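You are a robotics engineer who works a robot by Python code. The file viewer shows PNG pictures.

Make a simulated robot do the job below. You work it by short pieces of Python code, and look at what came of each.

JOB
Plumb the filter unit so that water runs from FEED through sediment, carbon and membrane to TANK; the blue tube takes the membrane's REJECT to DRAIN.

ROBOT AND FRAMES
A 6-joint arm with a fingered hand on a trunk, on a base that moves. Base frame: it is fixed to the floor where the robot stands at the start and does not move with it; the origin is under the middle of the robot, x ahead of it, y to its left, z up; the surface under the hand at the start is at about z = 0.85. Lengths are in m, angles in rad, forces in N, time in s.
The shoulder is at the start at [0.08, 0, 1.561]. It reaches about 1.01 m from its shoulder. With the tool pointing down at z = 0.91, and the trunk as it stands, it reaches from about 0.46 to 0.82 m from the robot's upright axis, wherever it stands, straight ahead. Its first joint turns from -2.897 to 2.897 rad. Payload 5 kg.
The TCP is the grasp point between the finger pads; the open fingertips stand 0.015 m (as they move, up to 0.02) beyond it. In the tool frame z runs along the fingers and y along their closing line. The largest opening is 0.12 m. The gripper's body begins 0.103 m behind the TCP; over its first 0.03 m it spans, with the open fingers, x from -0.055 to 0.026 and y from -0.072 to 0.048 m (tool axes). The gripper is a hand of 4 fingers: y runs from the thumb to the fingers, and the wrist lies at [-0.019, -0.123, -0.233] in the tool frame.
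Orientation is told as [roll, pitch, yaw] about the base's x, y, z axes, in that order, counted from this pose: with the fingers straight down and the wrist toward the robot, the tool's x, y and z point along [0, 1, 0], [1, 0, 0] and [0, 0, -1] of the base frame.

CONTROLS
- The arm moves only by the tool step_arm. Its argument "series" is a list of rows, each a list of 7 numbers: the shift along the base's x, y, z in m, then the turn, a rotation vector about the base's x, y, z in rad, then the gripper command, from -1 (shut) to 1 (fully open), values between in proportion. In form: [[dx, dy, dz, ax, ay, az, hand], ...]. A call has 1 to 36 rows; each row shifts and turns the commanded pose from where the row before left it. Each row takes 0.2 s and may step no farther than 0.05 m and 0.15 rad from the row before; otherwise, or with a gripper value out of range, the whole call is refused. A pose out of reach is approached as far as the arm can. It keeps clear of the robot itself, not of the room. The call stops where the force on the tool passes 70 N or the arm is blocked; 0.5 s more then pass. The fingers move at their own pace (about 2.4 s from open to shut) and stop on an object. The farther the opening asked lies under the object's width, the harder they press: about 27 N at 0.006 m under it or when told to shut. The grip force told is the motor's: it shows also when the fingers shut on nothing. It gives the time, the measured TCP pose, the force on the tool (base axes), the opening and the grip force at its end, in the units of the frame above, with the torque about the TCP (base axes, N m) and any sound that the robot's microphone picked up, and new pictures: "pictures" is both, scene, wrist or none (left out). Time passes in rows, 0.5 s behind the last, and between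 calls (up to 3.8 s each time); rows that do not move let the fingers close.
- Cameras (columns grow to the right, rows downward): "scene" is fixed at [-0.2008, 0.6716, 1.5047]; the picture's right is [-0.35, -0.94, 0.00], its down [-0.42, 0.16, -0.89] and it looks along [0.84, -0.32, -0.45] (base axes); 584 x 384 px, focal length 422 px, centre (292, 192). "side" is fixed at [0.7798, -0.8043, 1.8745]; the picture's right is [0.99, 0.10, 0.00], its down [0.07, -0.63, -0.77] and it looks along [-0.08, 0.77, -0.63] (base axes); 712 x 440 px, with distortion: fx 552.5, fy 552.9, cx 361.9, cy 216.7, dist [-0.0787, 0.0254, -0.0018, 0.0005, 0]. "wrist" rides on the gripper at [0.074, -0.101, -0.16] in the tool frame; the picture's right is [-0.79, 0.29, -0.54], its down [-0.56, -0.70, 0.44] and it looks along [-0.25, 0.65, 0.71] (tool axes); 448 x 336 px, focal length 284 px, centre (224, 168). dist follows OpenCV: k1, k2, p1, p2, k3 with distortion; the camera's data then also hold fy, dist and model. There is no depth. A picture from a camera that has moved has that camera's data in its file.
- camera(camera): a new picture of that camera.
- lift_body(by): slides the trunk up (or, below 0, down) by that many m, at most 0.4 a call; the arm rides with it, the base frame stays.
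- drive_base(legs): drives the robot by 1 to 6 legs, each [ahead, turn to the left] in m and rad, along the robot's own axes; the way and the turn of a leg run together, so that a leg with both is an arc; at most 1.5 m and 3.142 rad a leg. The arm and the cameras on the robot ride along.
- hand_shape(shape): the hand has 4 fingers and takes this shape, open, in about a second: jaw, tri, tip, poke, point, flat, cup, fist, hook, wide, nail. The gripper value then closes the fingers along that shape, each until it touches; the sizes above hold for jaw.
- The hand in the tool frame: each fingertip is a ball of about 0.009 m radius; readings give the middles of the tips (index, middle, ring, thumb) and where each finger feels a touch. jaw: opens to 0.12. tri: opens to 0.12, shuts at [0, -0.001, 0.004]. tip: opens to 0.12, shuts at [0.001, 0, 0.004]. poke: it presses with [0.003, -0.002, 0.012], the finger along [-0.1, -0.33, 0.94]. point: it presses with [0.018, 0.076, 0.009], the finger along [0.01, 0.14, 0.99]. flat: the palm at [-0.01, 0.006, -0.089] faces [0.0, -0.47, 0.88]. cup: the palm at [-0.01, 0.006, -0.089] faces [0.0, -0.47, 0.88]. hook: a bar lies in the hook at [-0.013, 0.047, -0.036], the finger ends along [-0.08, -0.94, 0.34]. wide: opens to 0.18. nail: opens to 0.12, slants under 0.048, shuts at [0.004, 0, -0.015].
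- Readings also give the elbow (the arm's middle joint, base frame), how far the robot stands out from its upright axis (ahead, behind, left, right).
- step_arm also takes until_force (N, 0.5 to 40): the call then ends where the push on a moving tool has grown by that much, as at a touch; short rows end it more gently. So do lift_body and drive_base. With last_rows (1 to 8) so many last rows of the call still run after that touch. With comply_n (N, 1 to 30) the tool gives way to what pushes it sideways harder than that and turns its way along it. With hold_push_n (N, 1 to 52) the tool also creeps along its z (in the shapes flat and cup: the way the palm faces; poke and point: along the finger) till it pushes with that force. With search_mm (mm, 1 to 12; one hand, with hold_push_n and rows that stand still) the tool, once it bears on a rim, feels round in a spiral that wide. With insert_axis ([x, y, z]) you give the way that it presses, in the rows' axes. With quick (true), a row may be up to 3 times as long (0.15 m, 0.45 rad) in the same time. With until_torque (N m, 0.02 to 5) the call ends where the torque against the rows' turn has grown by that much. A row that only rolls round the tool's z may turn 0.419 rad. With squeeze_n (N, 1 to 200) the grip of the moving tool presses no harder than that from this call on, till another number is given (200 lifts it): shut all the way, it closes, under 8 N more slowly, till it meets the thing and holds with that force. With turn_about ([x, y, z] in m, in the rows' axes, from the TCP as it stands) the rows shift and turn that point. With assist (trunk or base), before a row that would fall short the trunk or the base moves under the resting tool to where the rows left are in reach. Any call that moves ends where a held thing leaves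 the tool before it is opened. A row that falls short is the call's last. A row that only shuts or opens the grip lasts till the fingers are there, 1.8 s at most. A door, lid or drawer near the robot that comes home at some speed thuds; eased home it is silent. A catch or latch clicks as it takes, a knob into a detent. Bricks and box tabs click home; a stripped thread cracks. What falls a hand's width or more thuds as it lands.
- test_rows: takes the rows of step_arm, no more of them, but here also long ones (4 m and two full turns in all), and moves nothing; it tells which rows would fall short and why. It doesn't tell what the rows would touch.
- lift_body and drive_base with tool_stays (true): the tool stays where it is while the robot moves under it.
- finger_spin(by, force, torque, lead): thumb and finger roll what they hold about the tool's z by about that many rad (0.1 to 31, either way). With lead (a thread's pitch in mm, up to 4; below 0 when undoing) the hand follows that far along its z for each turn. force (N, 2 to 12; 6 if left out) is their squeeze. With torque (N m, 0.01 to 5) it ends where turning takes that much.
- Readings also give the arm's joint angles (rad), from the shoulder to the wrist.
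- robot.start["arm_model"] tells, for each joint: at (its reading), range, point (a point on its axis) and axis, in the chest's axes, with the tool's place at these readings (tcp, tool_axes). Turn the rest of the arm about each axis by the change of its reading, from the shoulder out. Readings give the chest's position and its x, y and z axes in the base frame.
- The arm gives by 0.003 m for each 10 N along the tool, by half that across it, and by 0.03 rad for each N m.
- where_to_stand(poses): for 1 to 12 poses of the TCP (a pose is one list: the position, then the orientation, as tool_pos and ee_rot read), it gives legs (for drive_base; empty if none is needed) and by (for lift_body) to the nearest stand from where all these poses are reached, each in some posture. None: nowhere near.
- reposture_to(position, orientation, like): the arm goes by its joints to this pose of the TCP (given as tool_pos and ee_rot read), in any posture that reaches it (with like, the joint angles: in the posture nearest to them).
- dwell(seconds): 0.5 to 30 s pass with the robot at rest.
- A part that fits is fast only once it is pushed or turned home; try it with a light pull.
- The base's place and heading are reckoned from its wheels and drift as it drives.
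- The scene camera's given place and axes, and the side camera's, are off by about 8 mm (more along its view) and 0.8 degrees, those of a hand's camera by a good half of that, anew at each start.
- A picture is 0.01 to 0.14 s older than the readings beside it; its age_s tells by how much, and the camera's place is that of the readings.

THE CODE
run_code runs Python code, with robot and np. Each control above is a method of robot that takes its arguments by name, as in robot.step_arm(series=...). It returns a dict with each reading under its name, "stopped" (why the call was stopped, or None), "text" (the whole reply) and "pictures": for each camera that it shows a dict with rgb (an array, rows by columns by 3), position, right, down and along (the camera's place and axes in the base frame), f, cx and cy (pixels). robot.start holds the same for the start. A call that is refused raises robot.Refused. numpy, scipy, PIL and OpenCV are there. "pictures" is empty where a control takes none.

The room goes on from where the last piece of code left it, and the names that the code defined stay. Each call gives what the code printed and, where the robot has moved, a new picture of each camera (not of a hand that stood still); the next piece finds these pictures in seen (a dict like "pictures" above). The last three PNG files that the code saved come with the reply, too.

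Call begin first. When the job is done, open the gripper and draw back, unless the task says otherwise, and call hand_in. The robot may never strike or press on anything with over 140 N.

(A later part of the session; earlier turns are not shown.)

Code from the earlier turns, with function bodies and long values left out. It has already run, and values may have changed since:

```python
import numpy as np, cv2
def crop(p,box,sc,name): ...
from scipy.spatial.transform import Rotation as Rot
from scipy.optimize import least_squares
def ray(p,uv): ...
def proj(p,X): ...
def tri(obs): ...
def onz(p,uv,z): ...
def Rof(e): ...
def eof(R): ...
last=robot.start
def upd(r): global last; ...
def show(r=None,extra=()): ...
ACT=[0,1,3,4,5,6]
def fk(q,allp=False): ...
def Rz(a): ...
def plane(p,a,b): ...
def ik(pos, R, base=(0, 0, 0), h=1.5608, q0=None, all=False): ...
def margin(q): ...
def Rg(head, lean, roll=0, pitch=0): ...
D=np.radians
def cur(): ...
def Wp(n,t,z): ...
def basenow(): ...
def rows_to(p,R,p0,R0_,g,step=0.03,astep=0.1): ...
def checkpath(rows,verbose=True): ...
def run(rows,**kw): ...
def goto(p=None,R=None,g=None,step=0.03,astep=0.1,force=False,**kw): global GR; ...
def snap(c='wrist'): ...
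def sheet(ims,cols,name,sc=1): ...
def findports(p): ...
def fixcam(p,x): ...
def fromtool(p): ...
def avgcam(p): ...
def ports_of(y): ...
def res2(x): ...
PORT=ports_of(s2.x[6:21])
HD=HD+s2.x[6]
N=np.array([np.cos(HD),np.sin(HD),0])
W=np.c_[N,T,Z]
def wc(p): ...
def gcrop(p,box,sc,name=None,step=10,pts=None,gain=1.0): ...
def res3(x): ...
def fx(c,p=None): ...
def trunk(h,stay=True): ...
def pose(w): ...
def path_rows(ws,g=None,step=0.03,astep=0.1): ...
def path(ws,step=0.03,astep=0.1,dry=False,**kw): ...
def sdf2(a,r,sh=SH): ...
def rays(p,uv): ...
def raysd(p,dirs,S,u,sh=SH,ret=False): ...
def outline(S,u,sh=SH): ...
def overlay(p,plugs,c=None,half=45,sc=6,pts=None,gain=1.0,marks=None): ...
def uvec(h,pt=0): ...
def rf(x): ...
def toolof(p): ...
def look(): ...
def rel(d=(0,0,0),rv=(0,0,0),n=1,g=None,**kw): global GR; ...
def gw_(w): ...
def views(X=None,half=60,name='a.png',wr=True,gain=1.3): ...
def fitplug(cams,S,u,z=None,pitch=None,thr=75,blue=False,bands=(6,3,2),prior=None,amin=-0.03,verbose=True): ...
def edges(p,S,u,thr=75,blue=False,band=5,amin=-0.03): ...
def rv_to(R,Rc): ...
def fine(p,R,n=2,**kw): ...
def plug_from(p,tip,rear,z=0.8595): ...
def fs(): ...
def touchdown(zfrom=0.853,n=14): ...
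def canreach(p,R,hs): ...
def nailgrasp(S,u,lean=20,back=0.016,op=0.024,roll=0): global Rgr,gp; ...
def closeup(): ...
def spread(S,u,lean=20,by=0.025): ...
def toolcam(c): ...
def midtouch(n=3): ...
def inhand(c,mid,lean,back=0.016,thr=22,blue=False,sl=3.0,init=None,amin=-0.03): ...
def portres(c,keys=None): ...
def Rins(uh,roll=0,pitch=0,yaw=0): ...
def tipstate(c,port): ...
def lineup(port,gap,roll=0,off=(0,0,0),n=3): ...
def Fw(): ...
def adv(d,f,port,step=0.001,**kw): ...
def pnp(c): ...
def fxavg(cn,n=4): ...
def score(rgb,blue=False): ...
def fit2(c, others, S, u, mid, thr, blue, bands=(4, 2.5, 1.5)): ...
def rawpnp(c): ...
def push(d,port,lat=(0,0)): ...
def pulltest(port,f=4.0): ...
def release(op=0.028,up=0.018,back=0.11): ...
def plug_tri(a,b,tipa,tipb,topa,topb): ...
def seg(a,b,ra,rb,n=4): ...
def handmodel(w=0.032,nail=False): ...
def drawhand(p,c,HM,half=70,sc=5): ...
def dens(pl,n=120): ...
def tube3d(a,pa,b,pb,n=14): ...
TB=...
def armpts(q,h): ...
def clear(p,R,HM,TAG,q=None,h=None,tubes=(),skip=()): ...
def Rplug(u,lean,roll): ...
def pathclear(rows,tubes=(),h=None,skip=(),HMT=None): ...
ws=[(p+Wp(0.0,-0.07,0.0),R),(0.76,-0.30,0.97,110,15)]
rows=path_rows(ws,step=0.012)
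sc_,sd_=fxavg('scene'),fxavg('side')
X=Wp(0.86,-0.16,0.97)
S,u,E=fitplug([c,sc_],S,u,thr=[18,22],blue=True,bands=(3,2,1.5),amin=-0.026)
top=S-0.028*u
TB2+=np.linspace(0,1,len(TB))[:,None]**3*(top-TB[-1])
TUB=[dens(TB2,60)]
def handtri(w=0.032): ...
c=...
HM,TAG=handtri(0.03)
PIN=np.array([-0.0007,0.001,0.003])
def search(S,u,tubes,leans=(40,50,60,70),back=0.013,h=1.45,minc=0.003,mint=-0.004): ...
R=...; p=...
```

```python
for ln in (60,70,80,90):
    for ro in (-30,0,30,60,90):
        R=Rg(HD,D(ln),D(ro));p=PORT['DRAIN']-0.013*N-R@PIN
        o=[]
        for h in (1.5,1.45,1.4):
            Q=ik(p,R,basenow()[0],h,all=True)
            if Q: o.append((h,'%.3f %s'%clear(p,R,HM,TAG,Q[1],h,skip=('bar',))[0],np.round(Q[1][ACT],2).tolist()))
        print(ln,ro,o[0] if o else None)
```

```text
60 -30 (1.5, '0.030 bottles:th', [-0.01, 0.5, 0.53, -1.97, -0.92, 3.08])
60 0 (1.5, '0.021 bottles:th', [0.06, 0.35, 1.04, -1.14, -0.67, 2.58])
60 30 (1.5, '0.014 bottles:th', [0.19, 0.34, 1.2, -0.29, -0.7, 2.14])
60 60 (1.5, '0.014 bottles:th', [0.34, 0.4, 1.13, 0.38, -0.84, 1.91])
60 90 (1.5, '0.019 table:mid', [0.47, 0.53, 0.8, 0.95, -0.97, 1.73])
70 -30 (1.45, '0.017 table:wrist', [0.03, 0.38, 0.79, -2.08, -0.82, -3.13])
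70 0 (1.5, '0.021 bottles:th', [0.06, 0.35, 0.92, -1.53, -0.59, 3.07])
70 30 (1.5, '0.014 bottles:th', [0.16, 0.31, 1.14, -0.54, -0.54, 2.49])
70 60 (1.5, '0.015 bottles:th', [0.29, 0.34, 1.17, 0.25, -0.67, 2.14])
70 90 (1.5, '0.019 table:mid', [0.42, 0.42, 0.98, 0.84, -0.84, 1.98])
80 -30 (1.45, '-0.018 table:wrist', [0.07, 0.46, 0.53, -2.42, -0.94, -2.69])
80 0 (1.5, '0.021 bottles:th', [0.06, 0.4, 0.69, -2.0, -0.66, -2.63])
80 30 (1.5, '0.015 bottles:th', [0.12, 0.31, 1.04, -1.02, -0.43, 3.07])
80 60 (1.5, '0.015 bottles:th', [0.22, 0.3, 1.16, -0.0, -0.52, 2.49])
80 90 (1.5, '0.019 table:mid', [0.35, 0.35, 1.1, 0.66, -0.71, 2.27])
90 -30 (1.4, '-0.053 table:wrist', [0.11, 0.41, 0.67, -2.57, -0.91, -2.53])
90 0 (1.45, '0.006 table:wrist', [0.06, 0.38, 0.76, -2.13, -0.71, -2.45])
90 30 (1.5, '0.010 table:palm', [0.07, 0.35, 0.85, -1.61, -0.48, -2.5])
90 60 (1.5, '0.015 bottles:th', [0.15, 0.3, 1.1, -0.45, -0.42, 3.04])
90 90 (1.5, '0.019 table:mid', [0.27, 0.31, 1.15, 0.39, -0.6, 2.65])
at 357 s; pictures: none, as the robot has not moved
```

```python
upd(robot.hand_shape(shape='tri'));GR=1
rel(n=3,g=gw_(0.034));upd(robot.dwell(seconds=0.5));print(last['fingertips'])
HM,TAG=handtri(0.034)
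Rgr=Rplug(u,90,120);gp=S-0.014*u-Rgr@PIN
print(gp@W,Rgr.T@W)
for app in ((0.025,-0.01,0.02),(0.03,-0.02,0.02),(0.02,-0.02,0.03),(0.03,-0.03,0.01)):
    pre=gp+Wp(*app)
    ws=[(pre+Wp(-0.03,-0.07,0.0),Rgr),(pre+Wp(0,-0.04,0.0),Rgr),(pre,Rgr),(gp,Rgr)]
    for h in (1.40,1.35): pathclear(path_rows(ws,step=0.01),TUB,h)
```

```text
[[0.0107, 0.0258, 0.0052], [-0.0106, 0.0244, 0.004], [-0.0332, -0.0083, -0.0653], [-0.0008, -0.0267, 0.0029]]
[ 0.8647 -0.1764  0.8847] [[-0.9482  0.2593 -0.1834]
 [ 0.3067  0.8972 -0.3176]
 [ 0.0822 -0.3574 -0.9303]]
  rows 27 env 0.002 bar:ring@19 tube 0.003 palm@26 margin 0.25 [ 0.33  0.73  1.01  0.33 -1.58 -1.63]
  rows 27 env 0.002 bar:ring@19 tube 0.003 palm@26 margin 0.16 [ 0.33  0.75  1.12  0.33 -1.7  -1.59]
  rows 28 env -0.003 bar:ring@20 tube 0.003 palm@27 margin 0.26 [ 0.33  0.73  1.01  0.33 -1.58 -1.63]
  rows 28 env -0.003 bar:ring@20 tube 0.003 palm@27 margin 0.16 [ 0.33  0.75  1.12  0.33 -1.7  -1.59]
  rows 27 env 0.007 bar:ring@19 tube 0.002 idx@23 margin 0.25 [ 0.33  0.73  1.01  0.33 -1.58 -1.63]
  rows 27 env 0.007 bar:ring@19 tube 0.002 idx@23 margin 0.16 [ 0.33  0.75  1.12  0.33 -1.7  -1.59]
  rows 29 env -0.003 bar:ring@22 tube 0.003 palm@28 margin 0.26 [ 0.33  0.73  1.01  0.33 -1.58 -1.63]
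  rows 29 env -0.003 bar:ring@22 tube 0.003 palm@28 margin 0.17 [ 0.33  0.75  1.12  0.33 -1.7  -1.59]
at 361 s; pictures: scene, wrist, side
```

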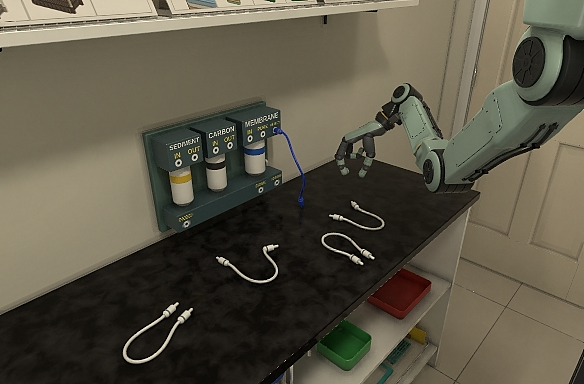

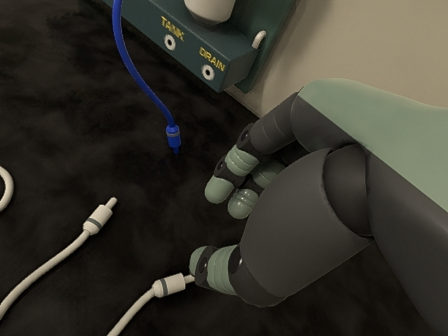

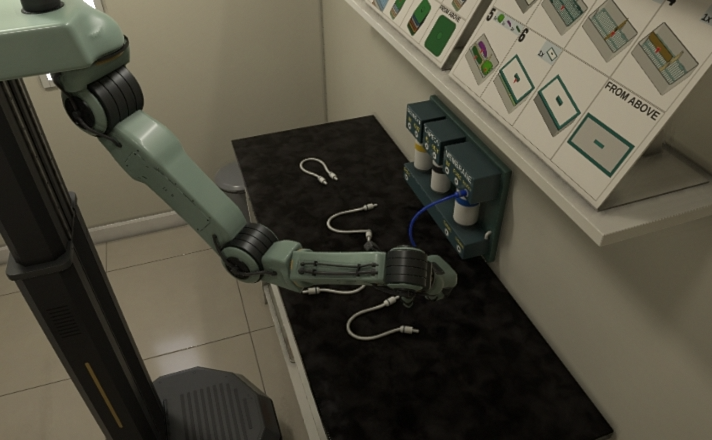

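```python
c=look();sc_=fxavg('scene')
lowp=tube3d(sc_,[(297,165),(301,172),(303.5,178),(303.5,184),(302,190),(300.3,196)],c,[(116,0),(116,20),(119,42),(128,65),(143,86),(158,104),(168,116),(171.5,125)],n=7)
print(lowp@W)
TB2=np.vstack([TB[:7],lowp[lowp[:,2]<1.03]]);TUB=[dens(TB2,60)]
plugpts=lambda S,u:np.array([S+a*u for a in np.linspace(-0.024,0,5)])
def mincl(p,R,tubes,S,u):
    ce,ct=clear(p,R,HM,TAG,None,None,tubes);_,cp=clear(p,R,HM,TAG,None,None,[plugpts(S,u)])
    return min(ce[0],ct[0],cp[0]-0.0045),(ce,ct,cp)
def pathcl(ws,tubes,S,u,n=6):
    m=9
    for (p0,R0_),(p1,R1) in zip(ws[:-1],ws[1:]):
        rv=rv_to(R1,R0_)
        for s in np.linspace(0,1,n+1)[1:]:
            if s==1 and p1 is ws[-1][0]: continue
            m=min(m,mincl(p0+(p1-p0)*s,Rot.from_rotvec(rv*s).as_matrix()@R0_,tubes,S,u)[0]+0.004*s*(p1 is ws[-1][0]))
    return m
def optway(start,gp,Rgr,tubes,S,u,x0,iters=500,h=None):
    rng=np.random.default_rng(0);b,h0=basenow();h=h or h0
    def mk(x): return [start]+[(gp+Wp(*x[6*i:6*i+3]),Rot.from_rotvec(Wp(*x[6*i+3:6*i+6])*5).as_matrix()@Rgr) for i in range(len(x)//6)]+[(gp,Rgr)]
    def f(x):
        ws=mk(x)
        for p,R in ws[1:]:
            Q=ik(p,R,b,h,all=True)
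            if not Q or margin(Q[1])<0.08: return -1
        return min(pathcl(ws,tubes,S,u),0.012)-0.01*np.abs(x).sum()*0.3
    x=np.array(x0,float);fb=f(x)
    for i in range(iters):
        y=x+rng.normal(size=len(x))*0.008*(rng.random(len(x))<0.4)*rng.random();fy=f(y)
        if fy>fb: x,fb=y,fy
    print('way',np.round(x,3),'clear %.4f'%pathcl(mk(x),tubes,S,u));return mk(x)
for ro in (105,120,135):
    for ln in (85,90,95):
        R=Rplug(u,ln,ro);print(ro,ln,mincl(S-0.014*u-R@PIN,R,TUB,S,u)[1])
way=optway(cur(),gp,Rgr,TUB,S,u,[0.02,-0.065,0.03,0,0,0,0.02,-0.015,0.03,0,0,0])
```

```text
[[ 0.8259 -0.1202  1.0252]
 [ 0.821  -0.1221  1.0174]
 [ 0.8175 -0.1286  1.0009]
 [ 0.8191 -0.1365  0.981 ]
 [ 0.8302 -0.148   0.9555]
 [ 0.8483 -0.1626  0.9261]
 [ 0.8628 -0.1722  0.899 ]]
105 85 ((np.float64(0.009496079183414172), 'table:idx'), (np.float64(-0.0019300618309162241), np.str_('palm')), (np.float64(0.012376912398384097), np.str_('th')))
105 90 ((np.float64(0.010388343454970925), 'table:idx'), (np.float64(0.007299594647426585), np.str_('palm')), (np.float64(0.012381863951980165), np.str_('th')))
105 95 ((np.float64(0.011244823829419668), 'table:mid'), (np.float64(0.008866553541601919), np.str_('wrist')), (np.float64(0.012373123051250049), np.str_('th')))
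120 85 ((np.float64(0.009432843977873315), 'table:idx'), (np.float64(-0.003737032913465713), np.str_('palm')), (np.float64(0.01237691239838409), np.str_('th')))
120 90 ((np.float64(0.010313628994340915), 'table:idx'), (np.float64(0.007001731101345385), np.str_('palm')), (np.float64(0.01238186395198015), np.str_('th')))
120 95 ((np.float64(0.011217125267499692), 'table:idx'), (np.float64(0.015292190076221897), np.str_('th')), (np.float64(0.01237312305125007), np.str_('th')))
135 85 ((np.float64(0.01004908747938644), 'table:idx'), (np.float64(-0.006103316223184443), np.str_('palm')), (np.float64(0.012376912398384062), np.str_('th')))
135 90 ((np.float64(0.010920015036035522), 'table:idx'), (np.float64(0.004068270537353082), np.str_('palm')), (np.float64(0.012381863951980179), np.str_('th')))
135 95 ((np.float64(0.011820128415934003), 'table:idx'), (np.float64(0.01463990832095573), np.str_('palm')), (np.float64(0.012373123051250049), np.str_('th')))
way [ 0.01  -0.067  0.042  0.01   0.002  0.025  0.025  0.007  0.043  0.049 -0.013  0.003] clear 0.0113
at 361 s; pictures: none, as the robot has not moved
```

```python
rows=path_rows(way[1:3],step=0.01,astep=0.07)
if pathclear(rows,TUB): run(rows,until_force=3)
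c=look();sc_=fxavg('scene',2)
S_,u_,E=fitplug([c,sc_],S,u,thr=[25,22],blue=True,bands=(5,3,1.5),amin=-0.026)
sheet([overlay(c,[(S_,u_)],pts=E[0],half=50,sc=6,gain=1.6),overlay(sc_,[(S_,u_)],pts=E[1],half=25,sc=12,gain=1.6)],2,'a.png')
```

```text
rows 25 env 0.014 bar:ring@24 tube 0.012 idx@20 margin 0.26 [ 0.4   0.84  0.87  0.59 -1.59 -1.68]
fit n [168, 40] rms 0.29 S [ 0.8656 -0.1809  0.869 ] head -73.8 pitch -69.3
at 370 s; pictures: scene, wrist, side, a.png
```

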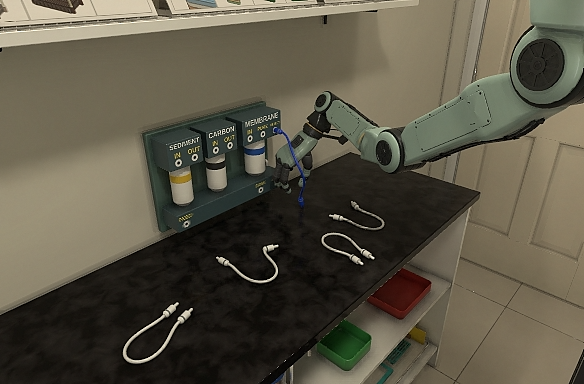

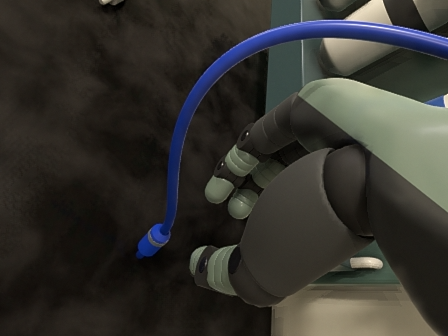

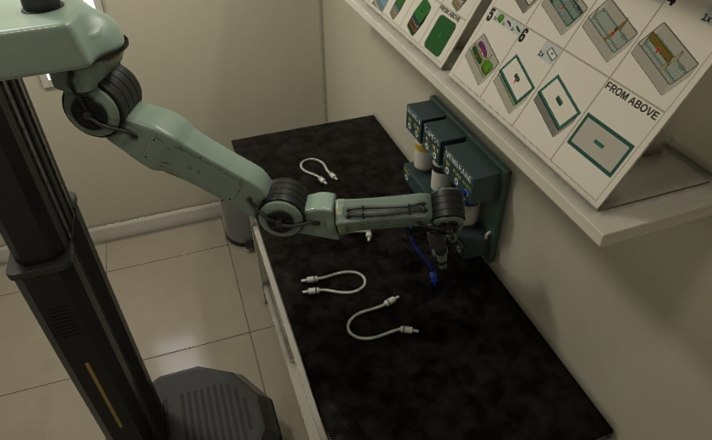

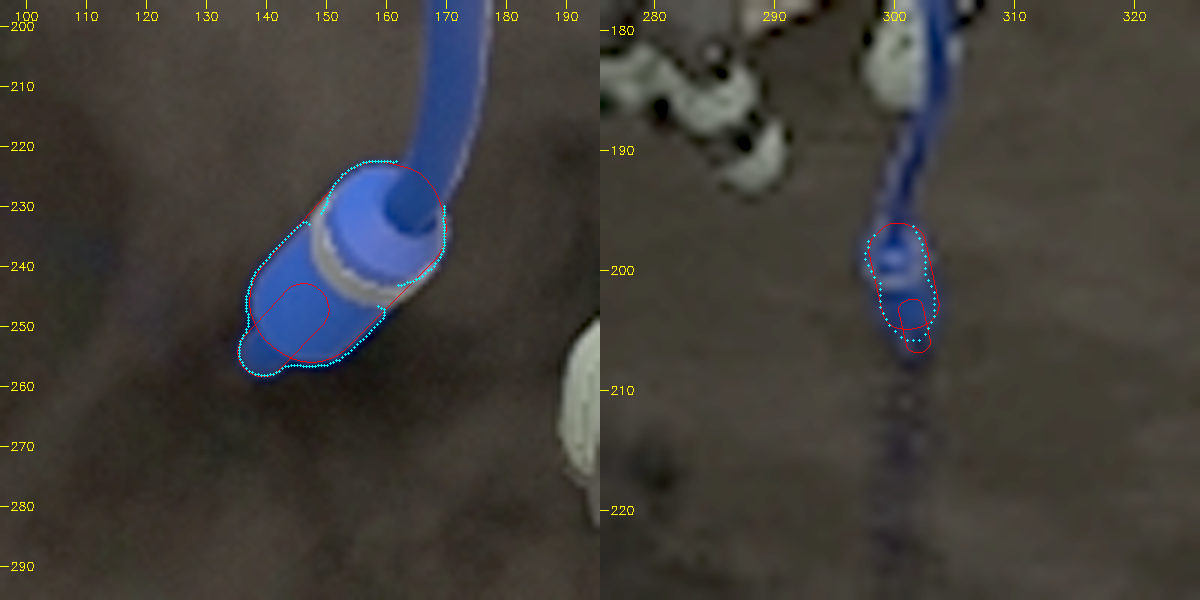

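```python
tipz=lambda s,v:[((s+0.015*v)[2]-0.853)/0.0004]
S,u,E=fitplug([c,sc_],S_,u_,thr=[25,22],blue=True,bands=(2,1.5),amin=-0.026,prior=tipz)
Rold=Rgr
def alignz(R,u,lean=90):
    a=np.array([np.cos(D(lean)),0,np.sin(D(lean))]);v=R@a;ax=np.cross(v,u);return Rot.from_rotvec(ax/np.linalg.norm(ax)*np.arcsin(min(1,np.linalg.norm(ax)))).as_matrix()@R
Rgr=alignz(Rold,u,89);gp=S-0.014*u-Rgr@PIN
rel((gp-c['tp'])*0.7,rv_to(Rgr,c['tR'])*0.7,n=8,until_force=2)
c=look();S,u,E=fitplug([c,sc_],S,u,thr=[25,22],blue=True,bands=(3,1.5),amin=-0.026,prior=tipz)
gp=S-0.014*u-Rgr@PIN
rel(gp-c['tp'],rv_to(Rgr,c['tR']),n=5,until_force=2);fs()
c=look();print((c['tp']-gp)@W);sc_=fx('scene');sd_=fx('side')
sheet([overlay(c,[(S,u)],c=(215,225),half=50,sc=6,gain=1.6),overlay(sc_,[(S,u)],half=25,sc=12,gain=1.6),overlay(sd_,[(S,u)],half=25,sc=12,gain=1.8)],3,'a.png')
```

```text
fit n [167, 39] rms 0.30 S [ 0.8664 -0.1805  0.8672] head -74.9 pitch -69.2
fit n [174, 39] rms 0.33 S [ 0.8661 -0.1802  0.8672] head -76.8 pitch -68.6
   gf 0.1 w 0.0336 idx [0.0107, 0.0258, 0.0052] th [-0.0008, -0.0267, 0.0029] touch [None, None, None, None] F [-0.5, -0.4, 0.0]
[ 0.0002  0.0003 -0.0014]
at 374 s; pictures: scene, wrist, side, a.png
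```

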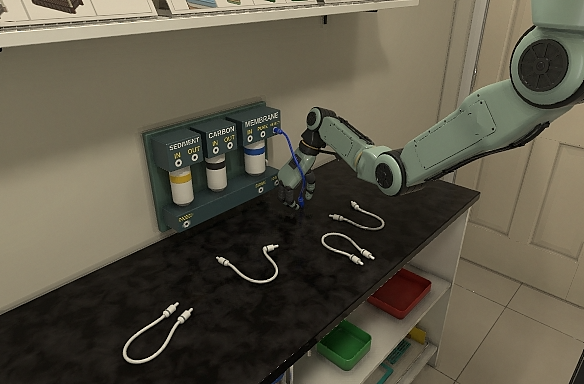

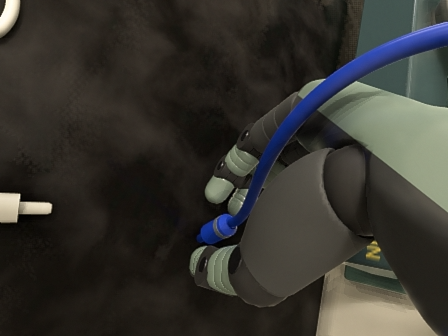

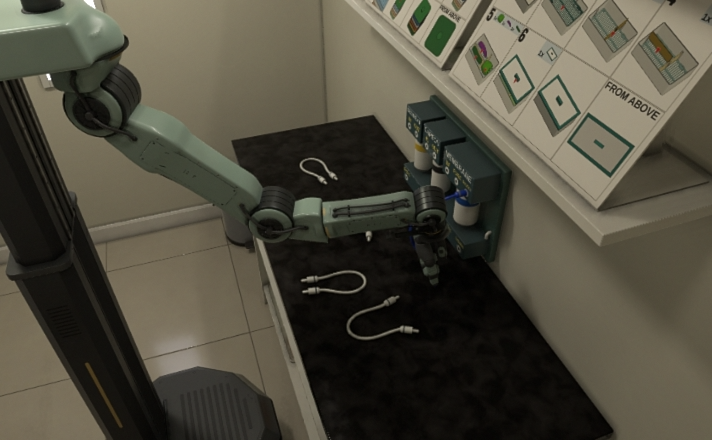

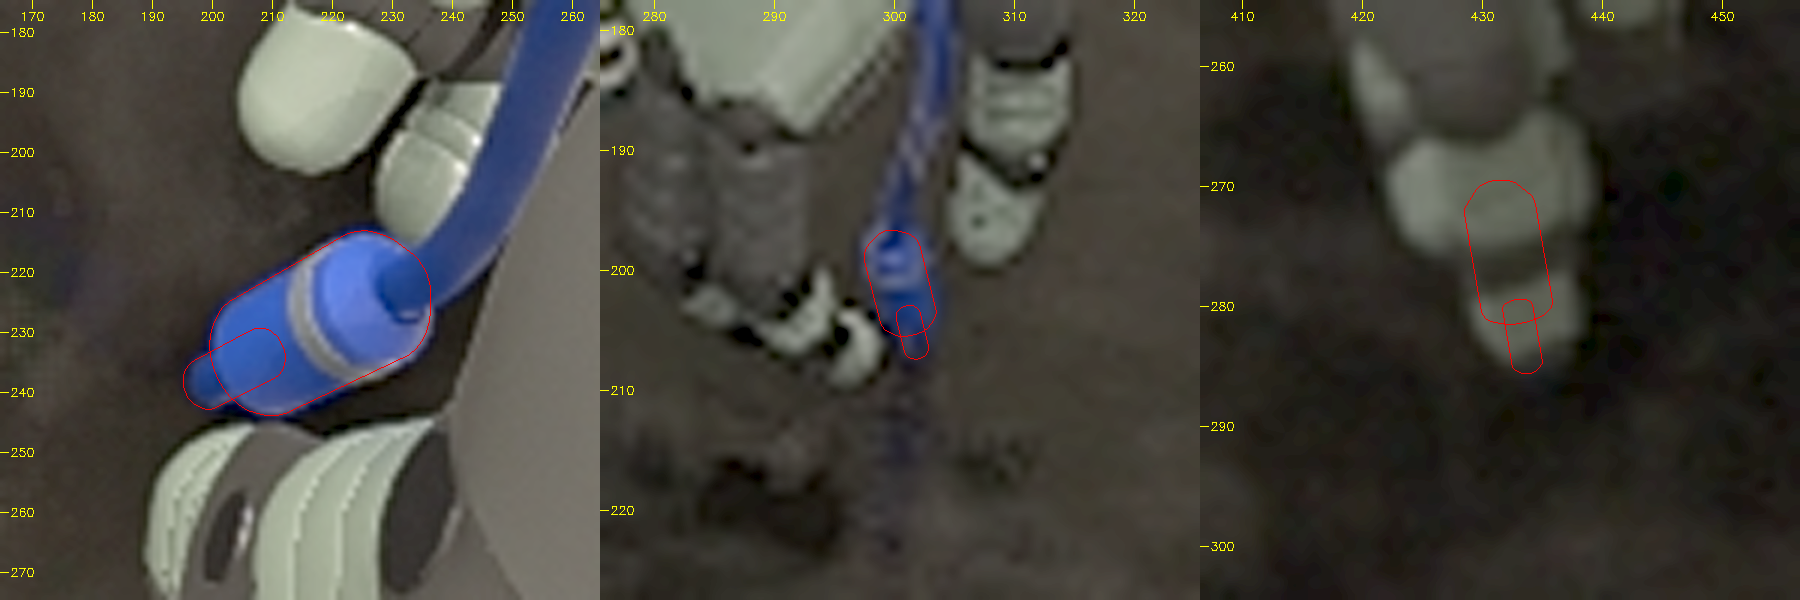

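```python
def fs():
    f=last['fingertips'];t=last.get('touch') or [None]*4
    print('   gf',last['gripper_force'],'w',last['width'],'idx',f[0],'mid',f[1],'th',f[3],'touch',t,'F',Fw())
rel(-u*0.0025)
ims=[]
rel(n=3,g=-1,squeeze_n=6);fs();ims.append(look())
rel([0,0,0.008],n=3);fs();ims.append(look())
rel(n=6,squeeze_n=14);fs();ims.append(look())
upd(robot.dwell(seconds=4));fs();ims.append(look())
sheet([overlay(x,[],c=(212,222),half=40,sc=5,gain=1.4) for x in ims],4,'a.png')
```

```text
gf 5.7 w 0.0053 idx [0.0107, 0.0074, 0.0048] mid [-0.011, 0.0118, 0.0049] th [-0.0009, -0.0148, 0.0032] touch [[0.0056, 0.0032, 0.0048], [-0.0069, 0.0055, 0.0041], None, [-0.0009, -0.0074, 0.0027]] F [-0.1 -0.  -0. ]
   gf 6.1 w 0.0053 idx [0.012, 0.0071, 0.0051] mid [-0.011, 0.0118, 0.0049] th [-0.0009, -0.0148, 0.0032] touch [[0.0051, 0.0029, 0.0046], [-0.007, 0.0064, 0.0036], None, [-0.0005, -0.0061, 0.003]] F [0.4 0.4 0.2]
   gf 13.9 w 0.0043 idx [0.0106, 0.0057, 0.0041] mid [-0.012, 0.0107, 0.0056] th [0.0005, -0.013, 0.0029] touch [[0.0054, 0.0024, 0.0044], [-0.0087, 0.0073, 0.0038], None, [-0.0017, -0.006, 0.0035]] F [0.2 0.  0. ]
   gf 14.2 w 0.0035 idx [0.011, 0.0047, 0.0048] mid [-0.012, 0.0107, 0.0056] th [0.0005, -0.013, 0.0029] touch [[0.0049, 0.0027, 0.0045], [-0.0077, 0.0073, 0.0045], None, [-0.0019, -0.0069, 0.0033]] F [-0.2 -0.  -0.1]
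at 383 s; pictures: scene, wrist, side, a.png
```

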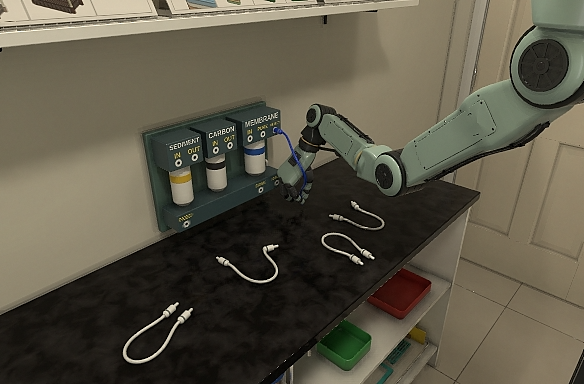

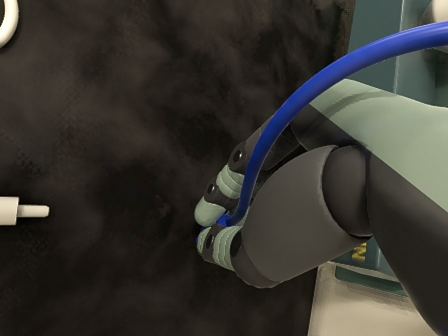

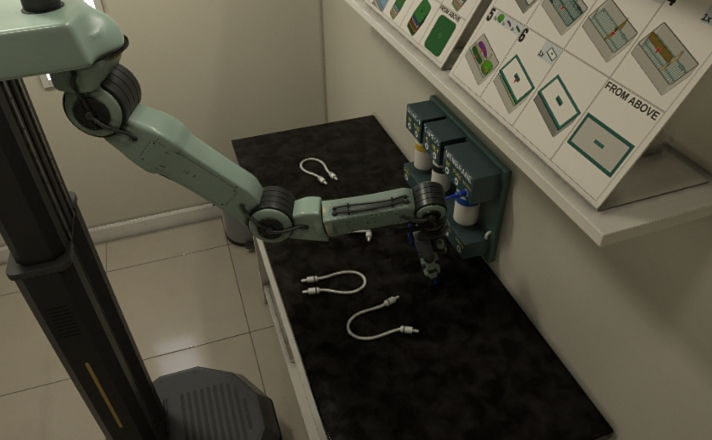

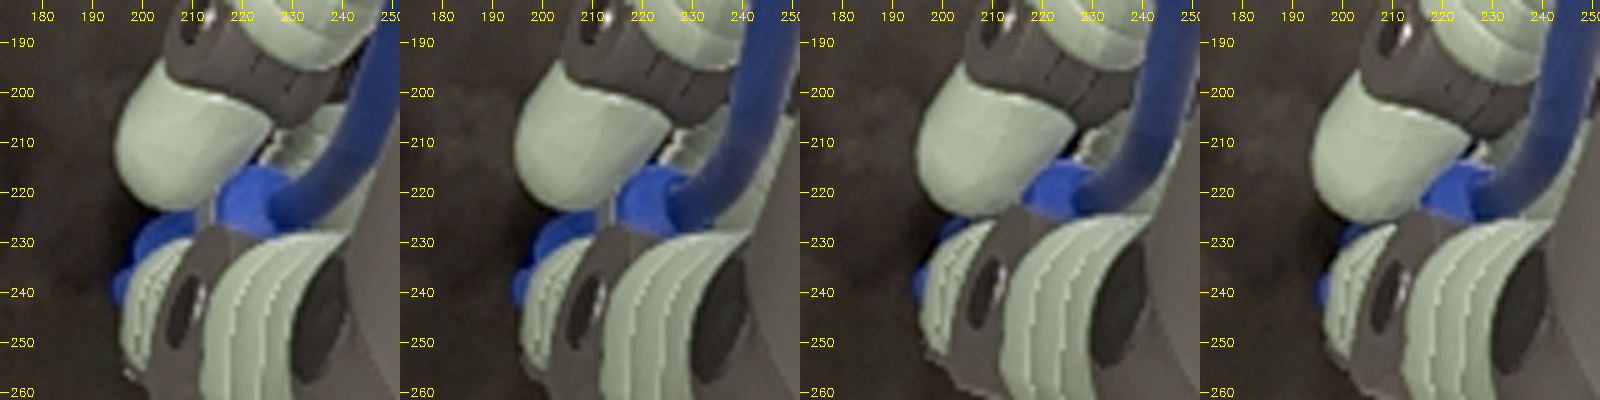

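```python
rel(squeeze_n=6)
HM,TAG=handtri(0.005)
ws=[(0.845,-0.20,0.90,130,15),(0.82,-0.21,0.915,80,15),(0.82,-0.19,0.925,30,25)]
rows=path_rows(ws,step=0.012,astep=0.1)
if pathclear(rows): run(rows)
fs();views(Wp(0.84,-0.17,0.99),half=60,gain=1.6)
```

```text
rows 27 env 0.024 table:idx@0 tube 9.000  margin 0.42 [ 0.31  0.25  1.76 -0.16 -1.27  0.87]
   gf 6.0 w 0.004 idx [0.0112, 0.0049, 0.0043] mid [-0.012, 0.0112, 0.0055] th [0.0001, -0.0144, 0.0031] touch [[0.0042, 0.0034, 0.0053], [-0.0086, 0.0074, 0.0052], None, [-0.002, -0.0058, 0.0038]] F [ 0.1 -0.7 -0.9]
at 389 s; pictures: scene, wrist, side, a.png
```

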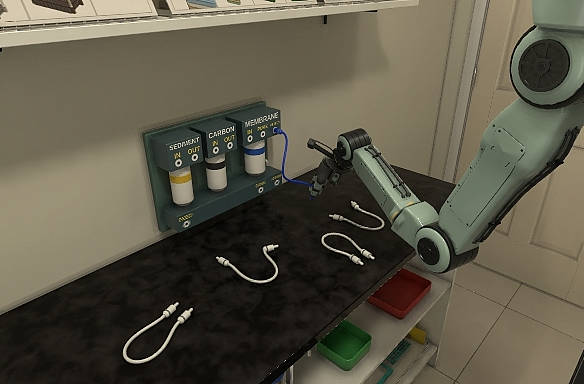

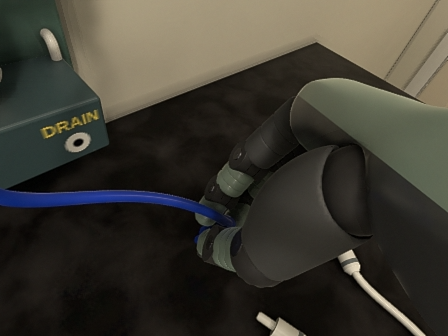

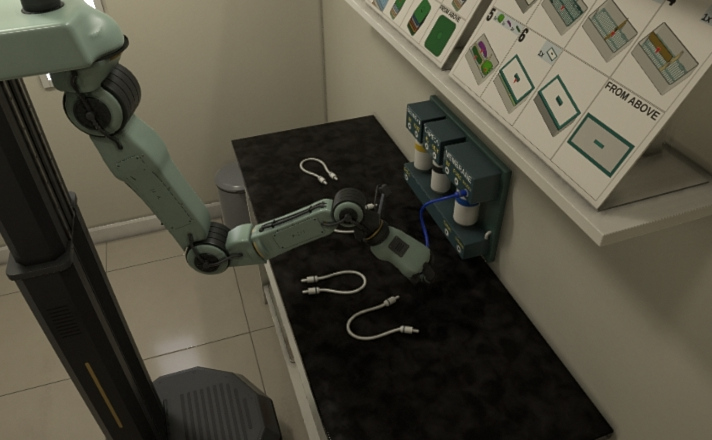

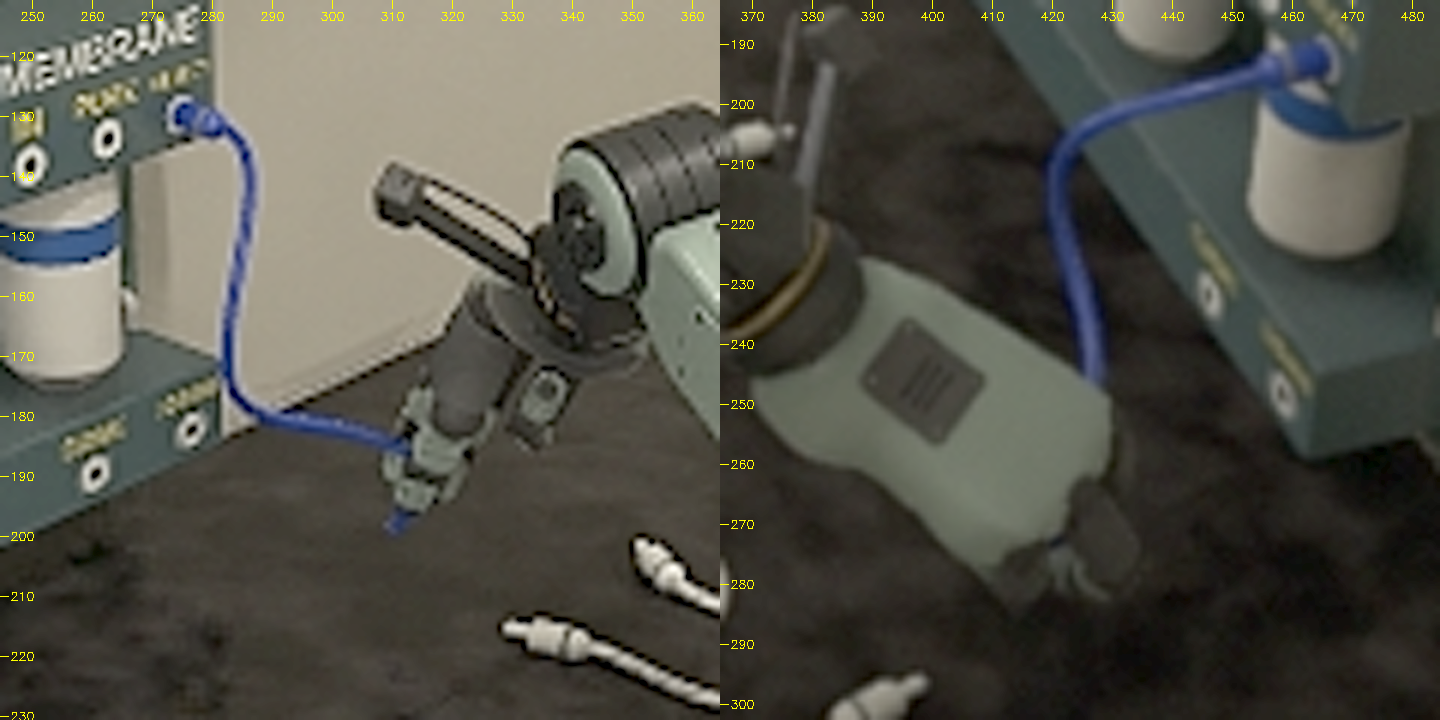

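```python
for h in (1.5,1.45,1.4,1.35,1.3):
    o=[]
    for ro in (45,60,75,90):
        R=Rg(HD,D(90),D(ro))
        for gap in (0.07,0.0):
            p=PORT['DRAIN']-(0.018+gap)*N;Q=ik(p,R,basenow()[0],h,all=True)
            o.append((ro,round(Q[1][6],2),round(clear(p,R,HM,TAG,Q[1],h,skip=('bar',))[0][0],3)) if Q else None)
    print(h,[tuple(map(float,x)) if x else None for x in o])
```

```text
1.5 [(45.0, -3.05, 0.01), (45.0, -2.87, 0.01), (60.0, 2.92, 0.014), (60.0, 3.04, 0.014), (75.0, 2.72, 0.02), (75.0, 2.78, 0.02), (90.0, 2.62, 0.026), (90.0, 2.65, 0.025)]
1.45 [(45.0, 3.0, 0.01), (45.0, 3.11, 0.01), (60.0, 2.83, 0.014), (60.0, 2.91, 0.014), (75.0, 2.74, 0.02), (75.0, 2.79, 0.02), (90.0, 2.71, 0.026), (90.0, 2.74, 0.025)]
1.4 [(45.0, 2.85, 0.01), (45.0, 2.93, 0.01), (60.0, 2.78, 0.014), (60.0, 2.83, 0.014), (75.0, 2.75, 0.02), (75.0, 2.8, 0.02), (90.0, 2.77, 0.026), (90.0, 2.8, 0.025)]
1.35 [(45.0, 2.75, 0.01), (45.0, 2.81, 0.01), (60.0, 2.74, 0.014), (60.0, 2.78, 0.014), (75.0, 2.76, 0.02), (75.0, 2.8, 0.02), (90.0, 2.81, 0.026), (90.0, 2.84, 0.025)]
1.3 [(45.0, 2.67, 0.01), (45.0, 2.72, 0.01), (60.0, 2.7, 0.014), (60.0, 2.74, 0.014), (75.0, 2.77, 0.02), (75.0, 2.8, 0.02), (90.0, 2.86, 0.026), (90.0, 2.88, 0.025)]
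at 389 s; pictures: none, as the robot has not moved
```

```python
ws=[(0.83,-0.175,0.935,10,50,25),(0.84,-0.16,0.935,0,72,52),(0.85,-0.151,0.929,0,90,70)]
rows=path_rows(ws,step=0.012,astep=0.08)
if pathclear(rows): run(rows)
fs();upd(robot.dwell(seconds=1))
c=look();sc_,sd_=fxavg('scene'),fxavg('side')
Sh=np.array([-0.002,0.0005,0.018]);uh=np.array([0,0,1.])
S=c['tp']+c['tR']@Sh;u=c['tR']@uh
sheet([overlay(c,[(S,u)],half=42,sc=7,gain=1.5),overlay(sd_,[(S,u)],half=21,sc=14,gain=1.8),overlay(sc_,[(S,u)],half=21,sc=14,gain=1.5)],3,'a.png')
```

```text
rows 25 env 0.020 table:ring@24 tube 9.000  margin 0.25 [ 0.22  0.07  1.72 -0.03 -0.83  2.75]
   gf 5.6 w 0.004 idx [0.0112, 0.0049, 0.0043] mid [-0.012, 0.0112, 0.0055] th [0.0001, -0.0144, 0.0031] touch [[0.0038, 0.0028, 0.0051], [-0.0084, 0.0063, 0.0047], None, [-0.0014, -0.0063, 0.004]] F [-0.9  0.6  0.5]
at 396 s; pictures: scene, wrist, side, a.png
```

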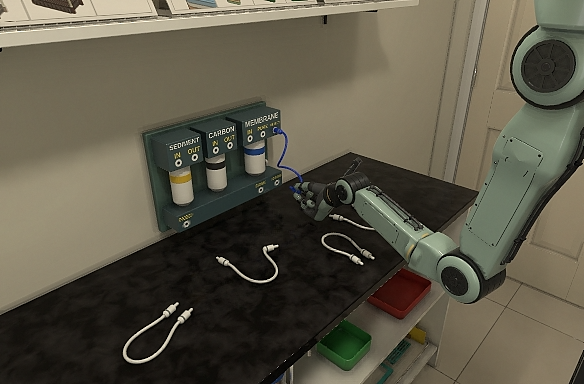

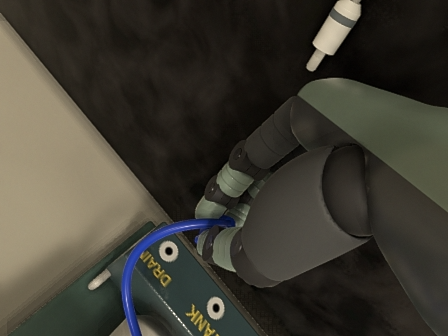

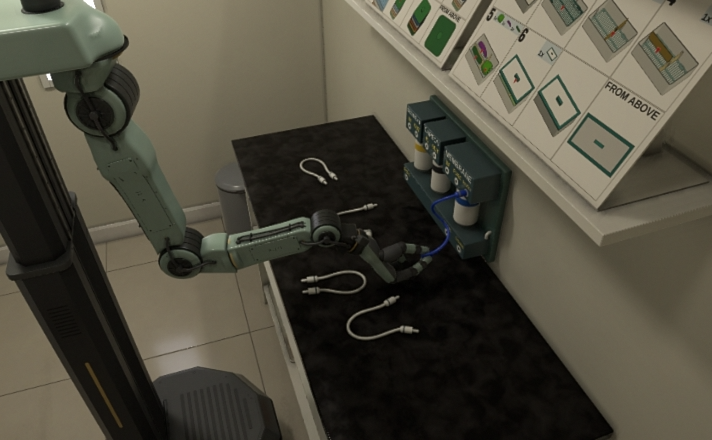

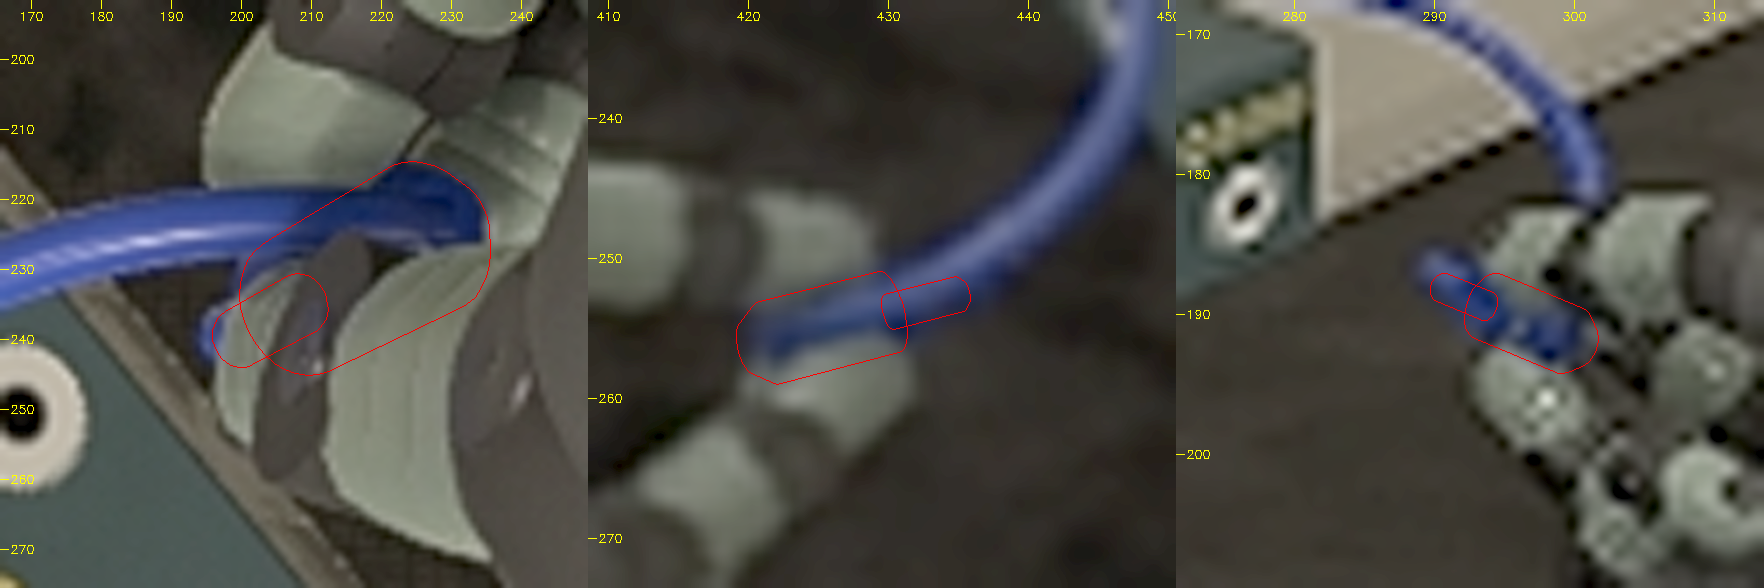

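```python
def rec():
    upd(robot.dwell(seconds=0.5));c=look();out=[c]
    for cn in ('side','scene'):
        q=fxavg(cn,3);q['tp'],q['tR']=c['tp'],c['tR'];out.append(q)
    return [toolcam(q) for q in out]
VW=[rec()]
for w in [(0.83,-0.13,0.945,-15,80,45),(0.83,-0.20,0.94,25,85,65)]:
    rows=path_rows([w],step=0.012,astep=0.08)
    if pathclear(rows): run(rows);VW.append(rec())
fs()
ims=[]
for v in VW: ims+=[overlay(v[0],[(Sh,uh)],half=28,sc=7,gain=1.5),overlay(v[1],[(Sh,uh)],half=14,sc=14,gain=1.8),overlay(v[2],[(Sh,uh)],half=14,sc=14,gain=1.5)]
sheet(ims,3,'a.png')
```

```text
rows 6 env 0.024 table:ring@0 tube 9.000  margin 0.05 [ 0.    0.07  1.75 -0.65 -1.02  2.95]
  rows 9 env 0.031 table:ring@8 tube 9.000  margin 0.18 [ 0.59  0.19  1.61  0.7  -1.13  1.73]
   gf 6.1 w 0.004 idx [0.0112, 0.0049, 0.0043] mid [-0.012, 0.0112, 0.0055] th [0.0001, -0.0144, 0.0031] touch [[0.0044, 0.0031, 0.0038], [-0.0081, 0.0071, 0.005], None, [-0.0022, -0.0061, 0.0036]] F [-0.4 -0.   0.4]
at 401 s; pictures: scene, wrist, side, a.png
```

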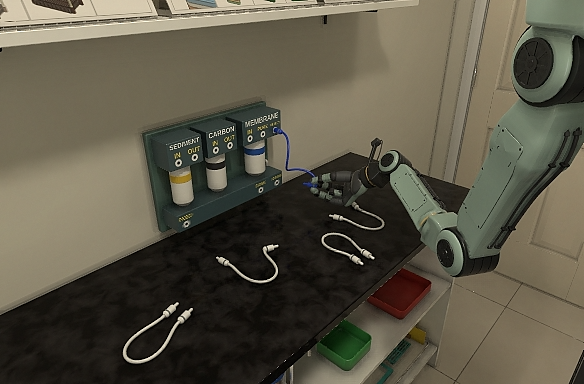

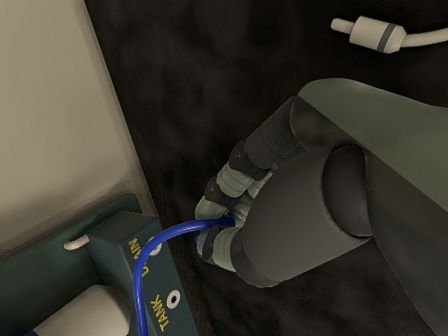

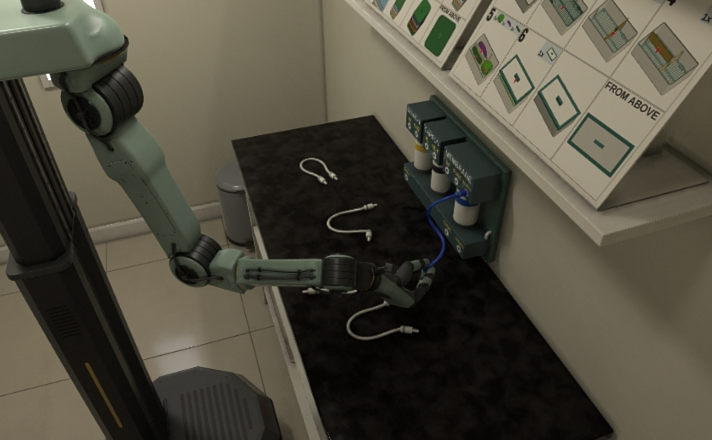

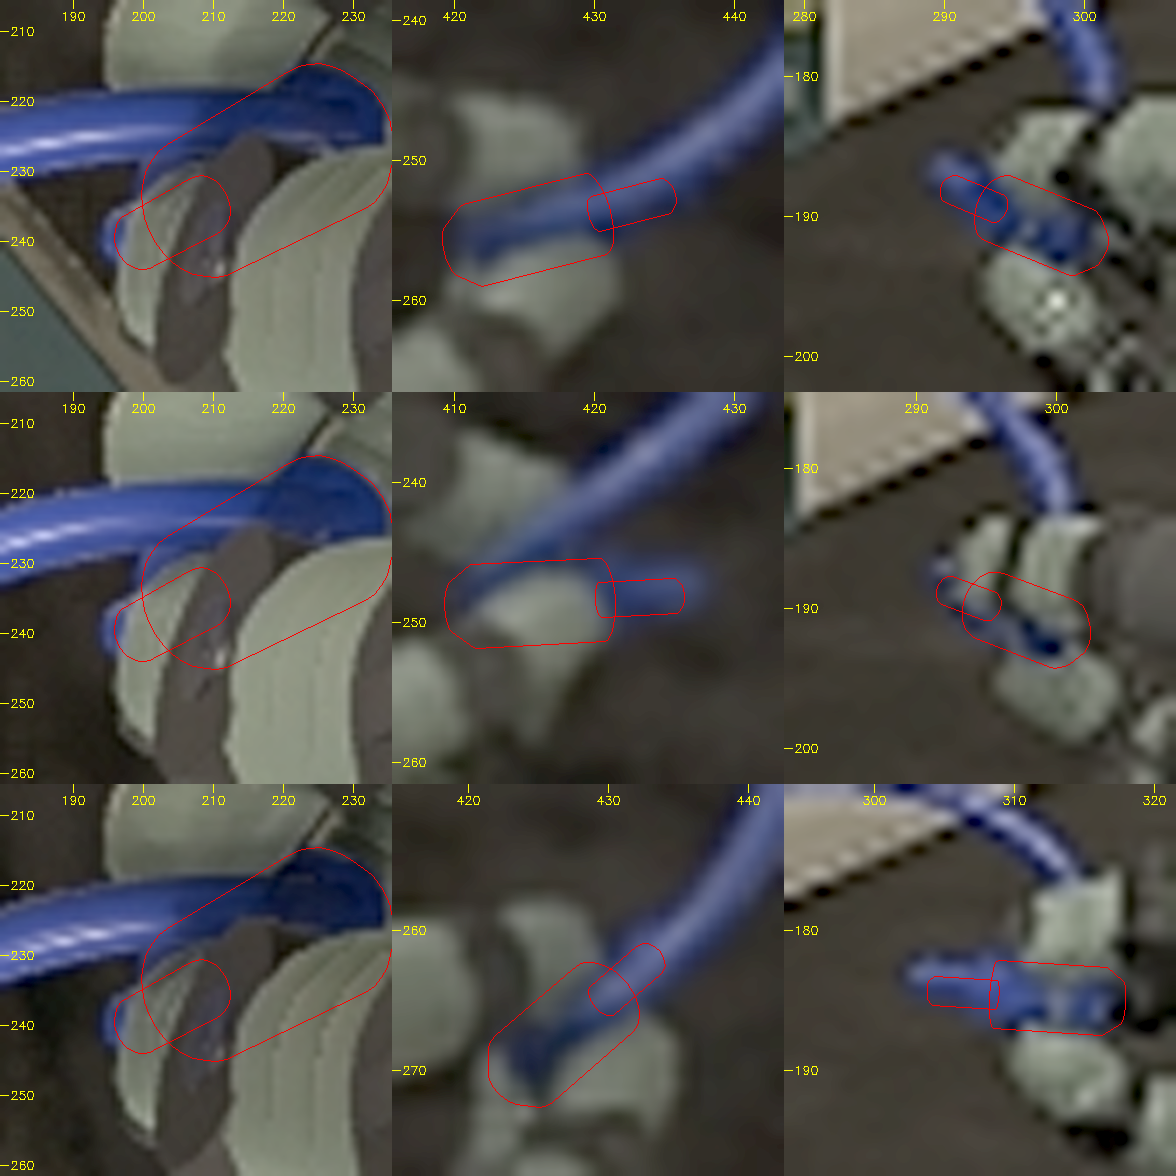

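```python
def tricentre(n=4):
    Tt=[]
    for _ in range(n):
        r=upd(robot.dwell(seconds=0.5));t=r['touch']
        if t[0] and t[1] and t[3]: Tt.append([t[0],t[1],t[3]])
    Tt=np.mean(Tt,0)
    s=least_squares(lambda x:np.linalg.norm(Tt[:,:2]-x,axis=1)-0.0071,Tt[:,:2].mean(0));print('touch',Tt.tolist(),'centre',s.x,'res',s.fun)
    return np.r_[s.x,Tt[:,2].mean()]
mid=tricentre()
ob=[(VW[0][2],(289.2,185.8)),(VW[1][1],(427.6,247.0)),(VW[2][2],(302.6,183.0)),(VW[0][0],(197.6,239.3))]
print(tri([(p,np.array(x)) for p,x in ob[:3]]));print(tri([(p,np.array(x)) for p,x in ob]))
print('wrist predicted',proj(VW[0][0],Sh+0.015*uh))
def pr(s,v):
    d=mid-s;d=d-(d@v)*v;return list(d/0.0004)
tip0=tri([(p,np.array(x)) for p,x in ob])[0];u0=(tip0-mid)/np.linalg.norm(tip0-mid)
cams=[VW[0][2],VW[1][1],VW[2][2]]
S2,u2,E=fitplug(cams,tip0-0.015*u0,u0,thr=[18,16,20],blue=True,bands=(1.5,1.2),prior=pr,amin=-0.002,verbose=False)
print(S2,u2,S2+0.015*u2,proj(VW[0][0],S2+0.015*u2))
FT=np.array(last['fingertips'])[[0,1,3]]
sheet([overlay(VW[0][0],[(S2,u2)],half=28,sc=7,gain=1.5,marks=proj(VW[0][0],FT))]+[overlay(q,[(S2,u2)],pts=e,half=14,sc=14,gain=1.6,marks=proj(q,FT)) for q,e in zip(cams,E)],4,'a.png')
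```

```text
touch [[0.004225, 0.0029500000000000004, 0.0039499999999999995], [-0.008525000000000001, 0.007075, 0.005125], [-0.0023250000000000002, -0.006075, 0.003975]] centre [-0.0031  0.0015] res [0.0004 0.0006 0.0005]
(array([ 0.0002, -0.0029,  0.0372]), [[0.2, 0.4], [0.3, -0.4], [-0.1, -0.1]])
(array([ 0.    , -0.0016,  0.0366]), [[0.4, 0.8], [0.1, 0.1], [0.2, 0.2], [-4.0, 3.1]])
wrist predicted [198.9083 240.1731]
[-0.0013 -0.0003  0.0214] [ 0.1081 -0.1051  0.9886] [ 0.0004 -0.0019  0.0363] [193.3522 242.4125]
at 403 s; pictures: scene, wrist, side, a.png
```

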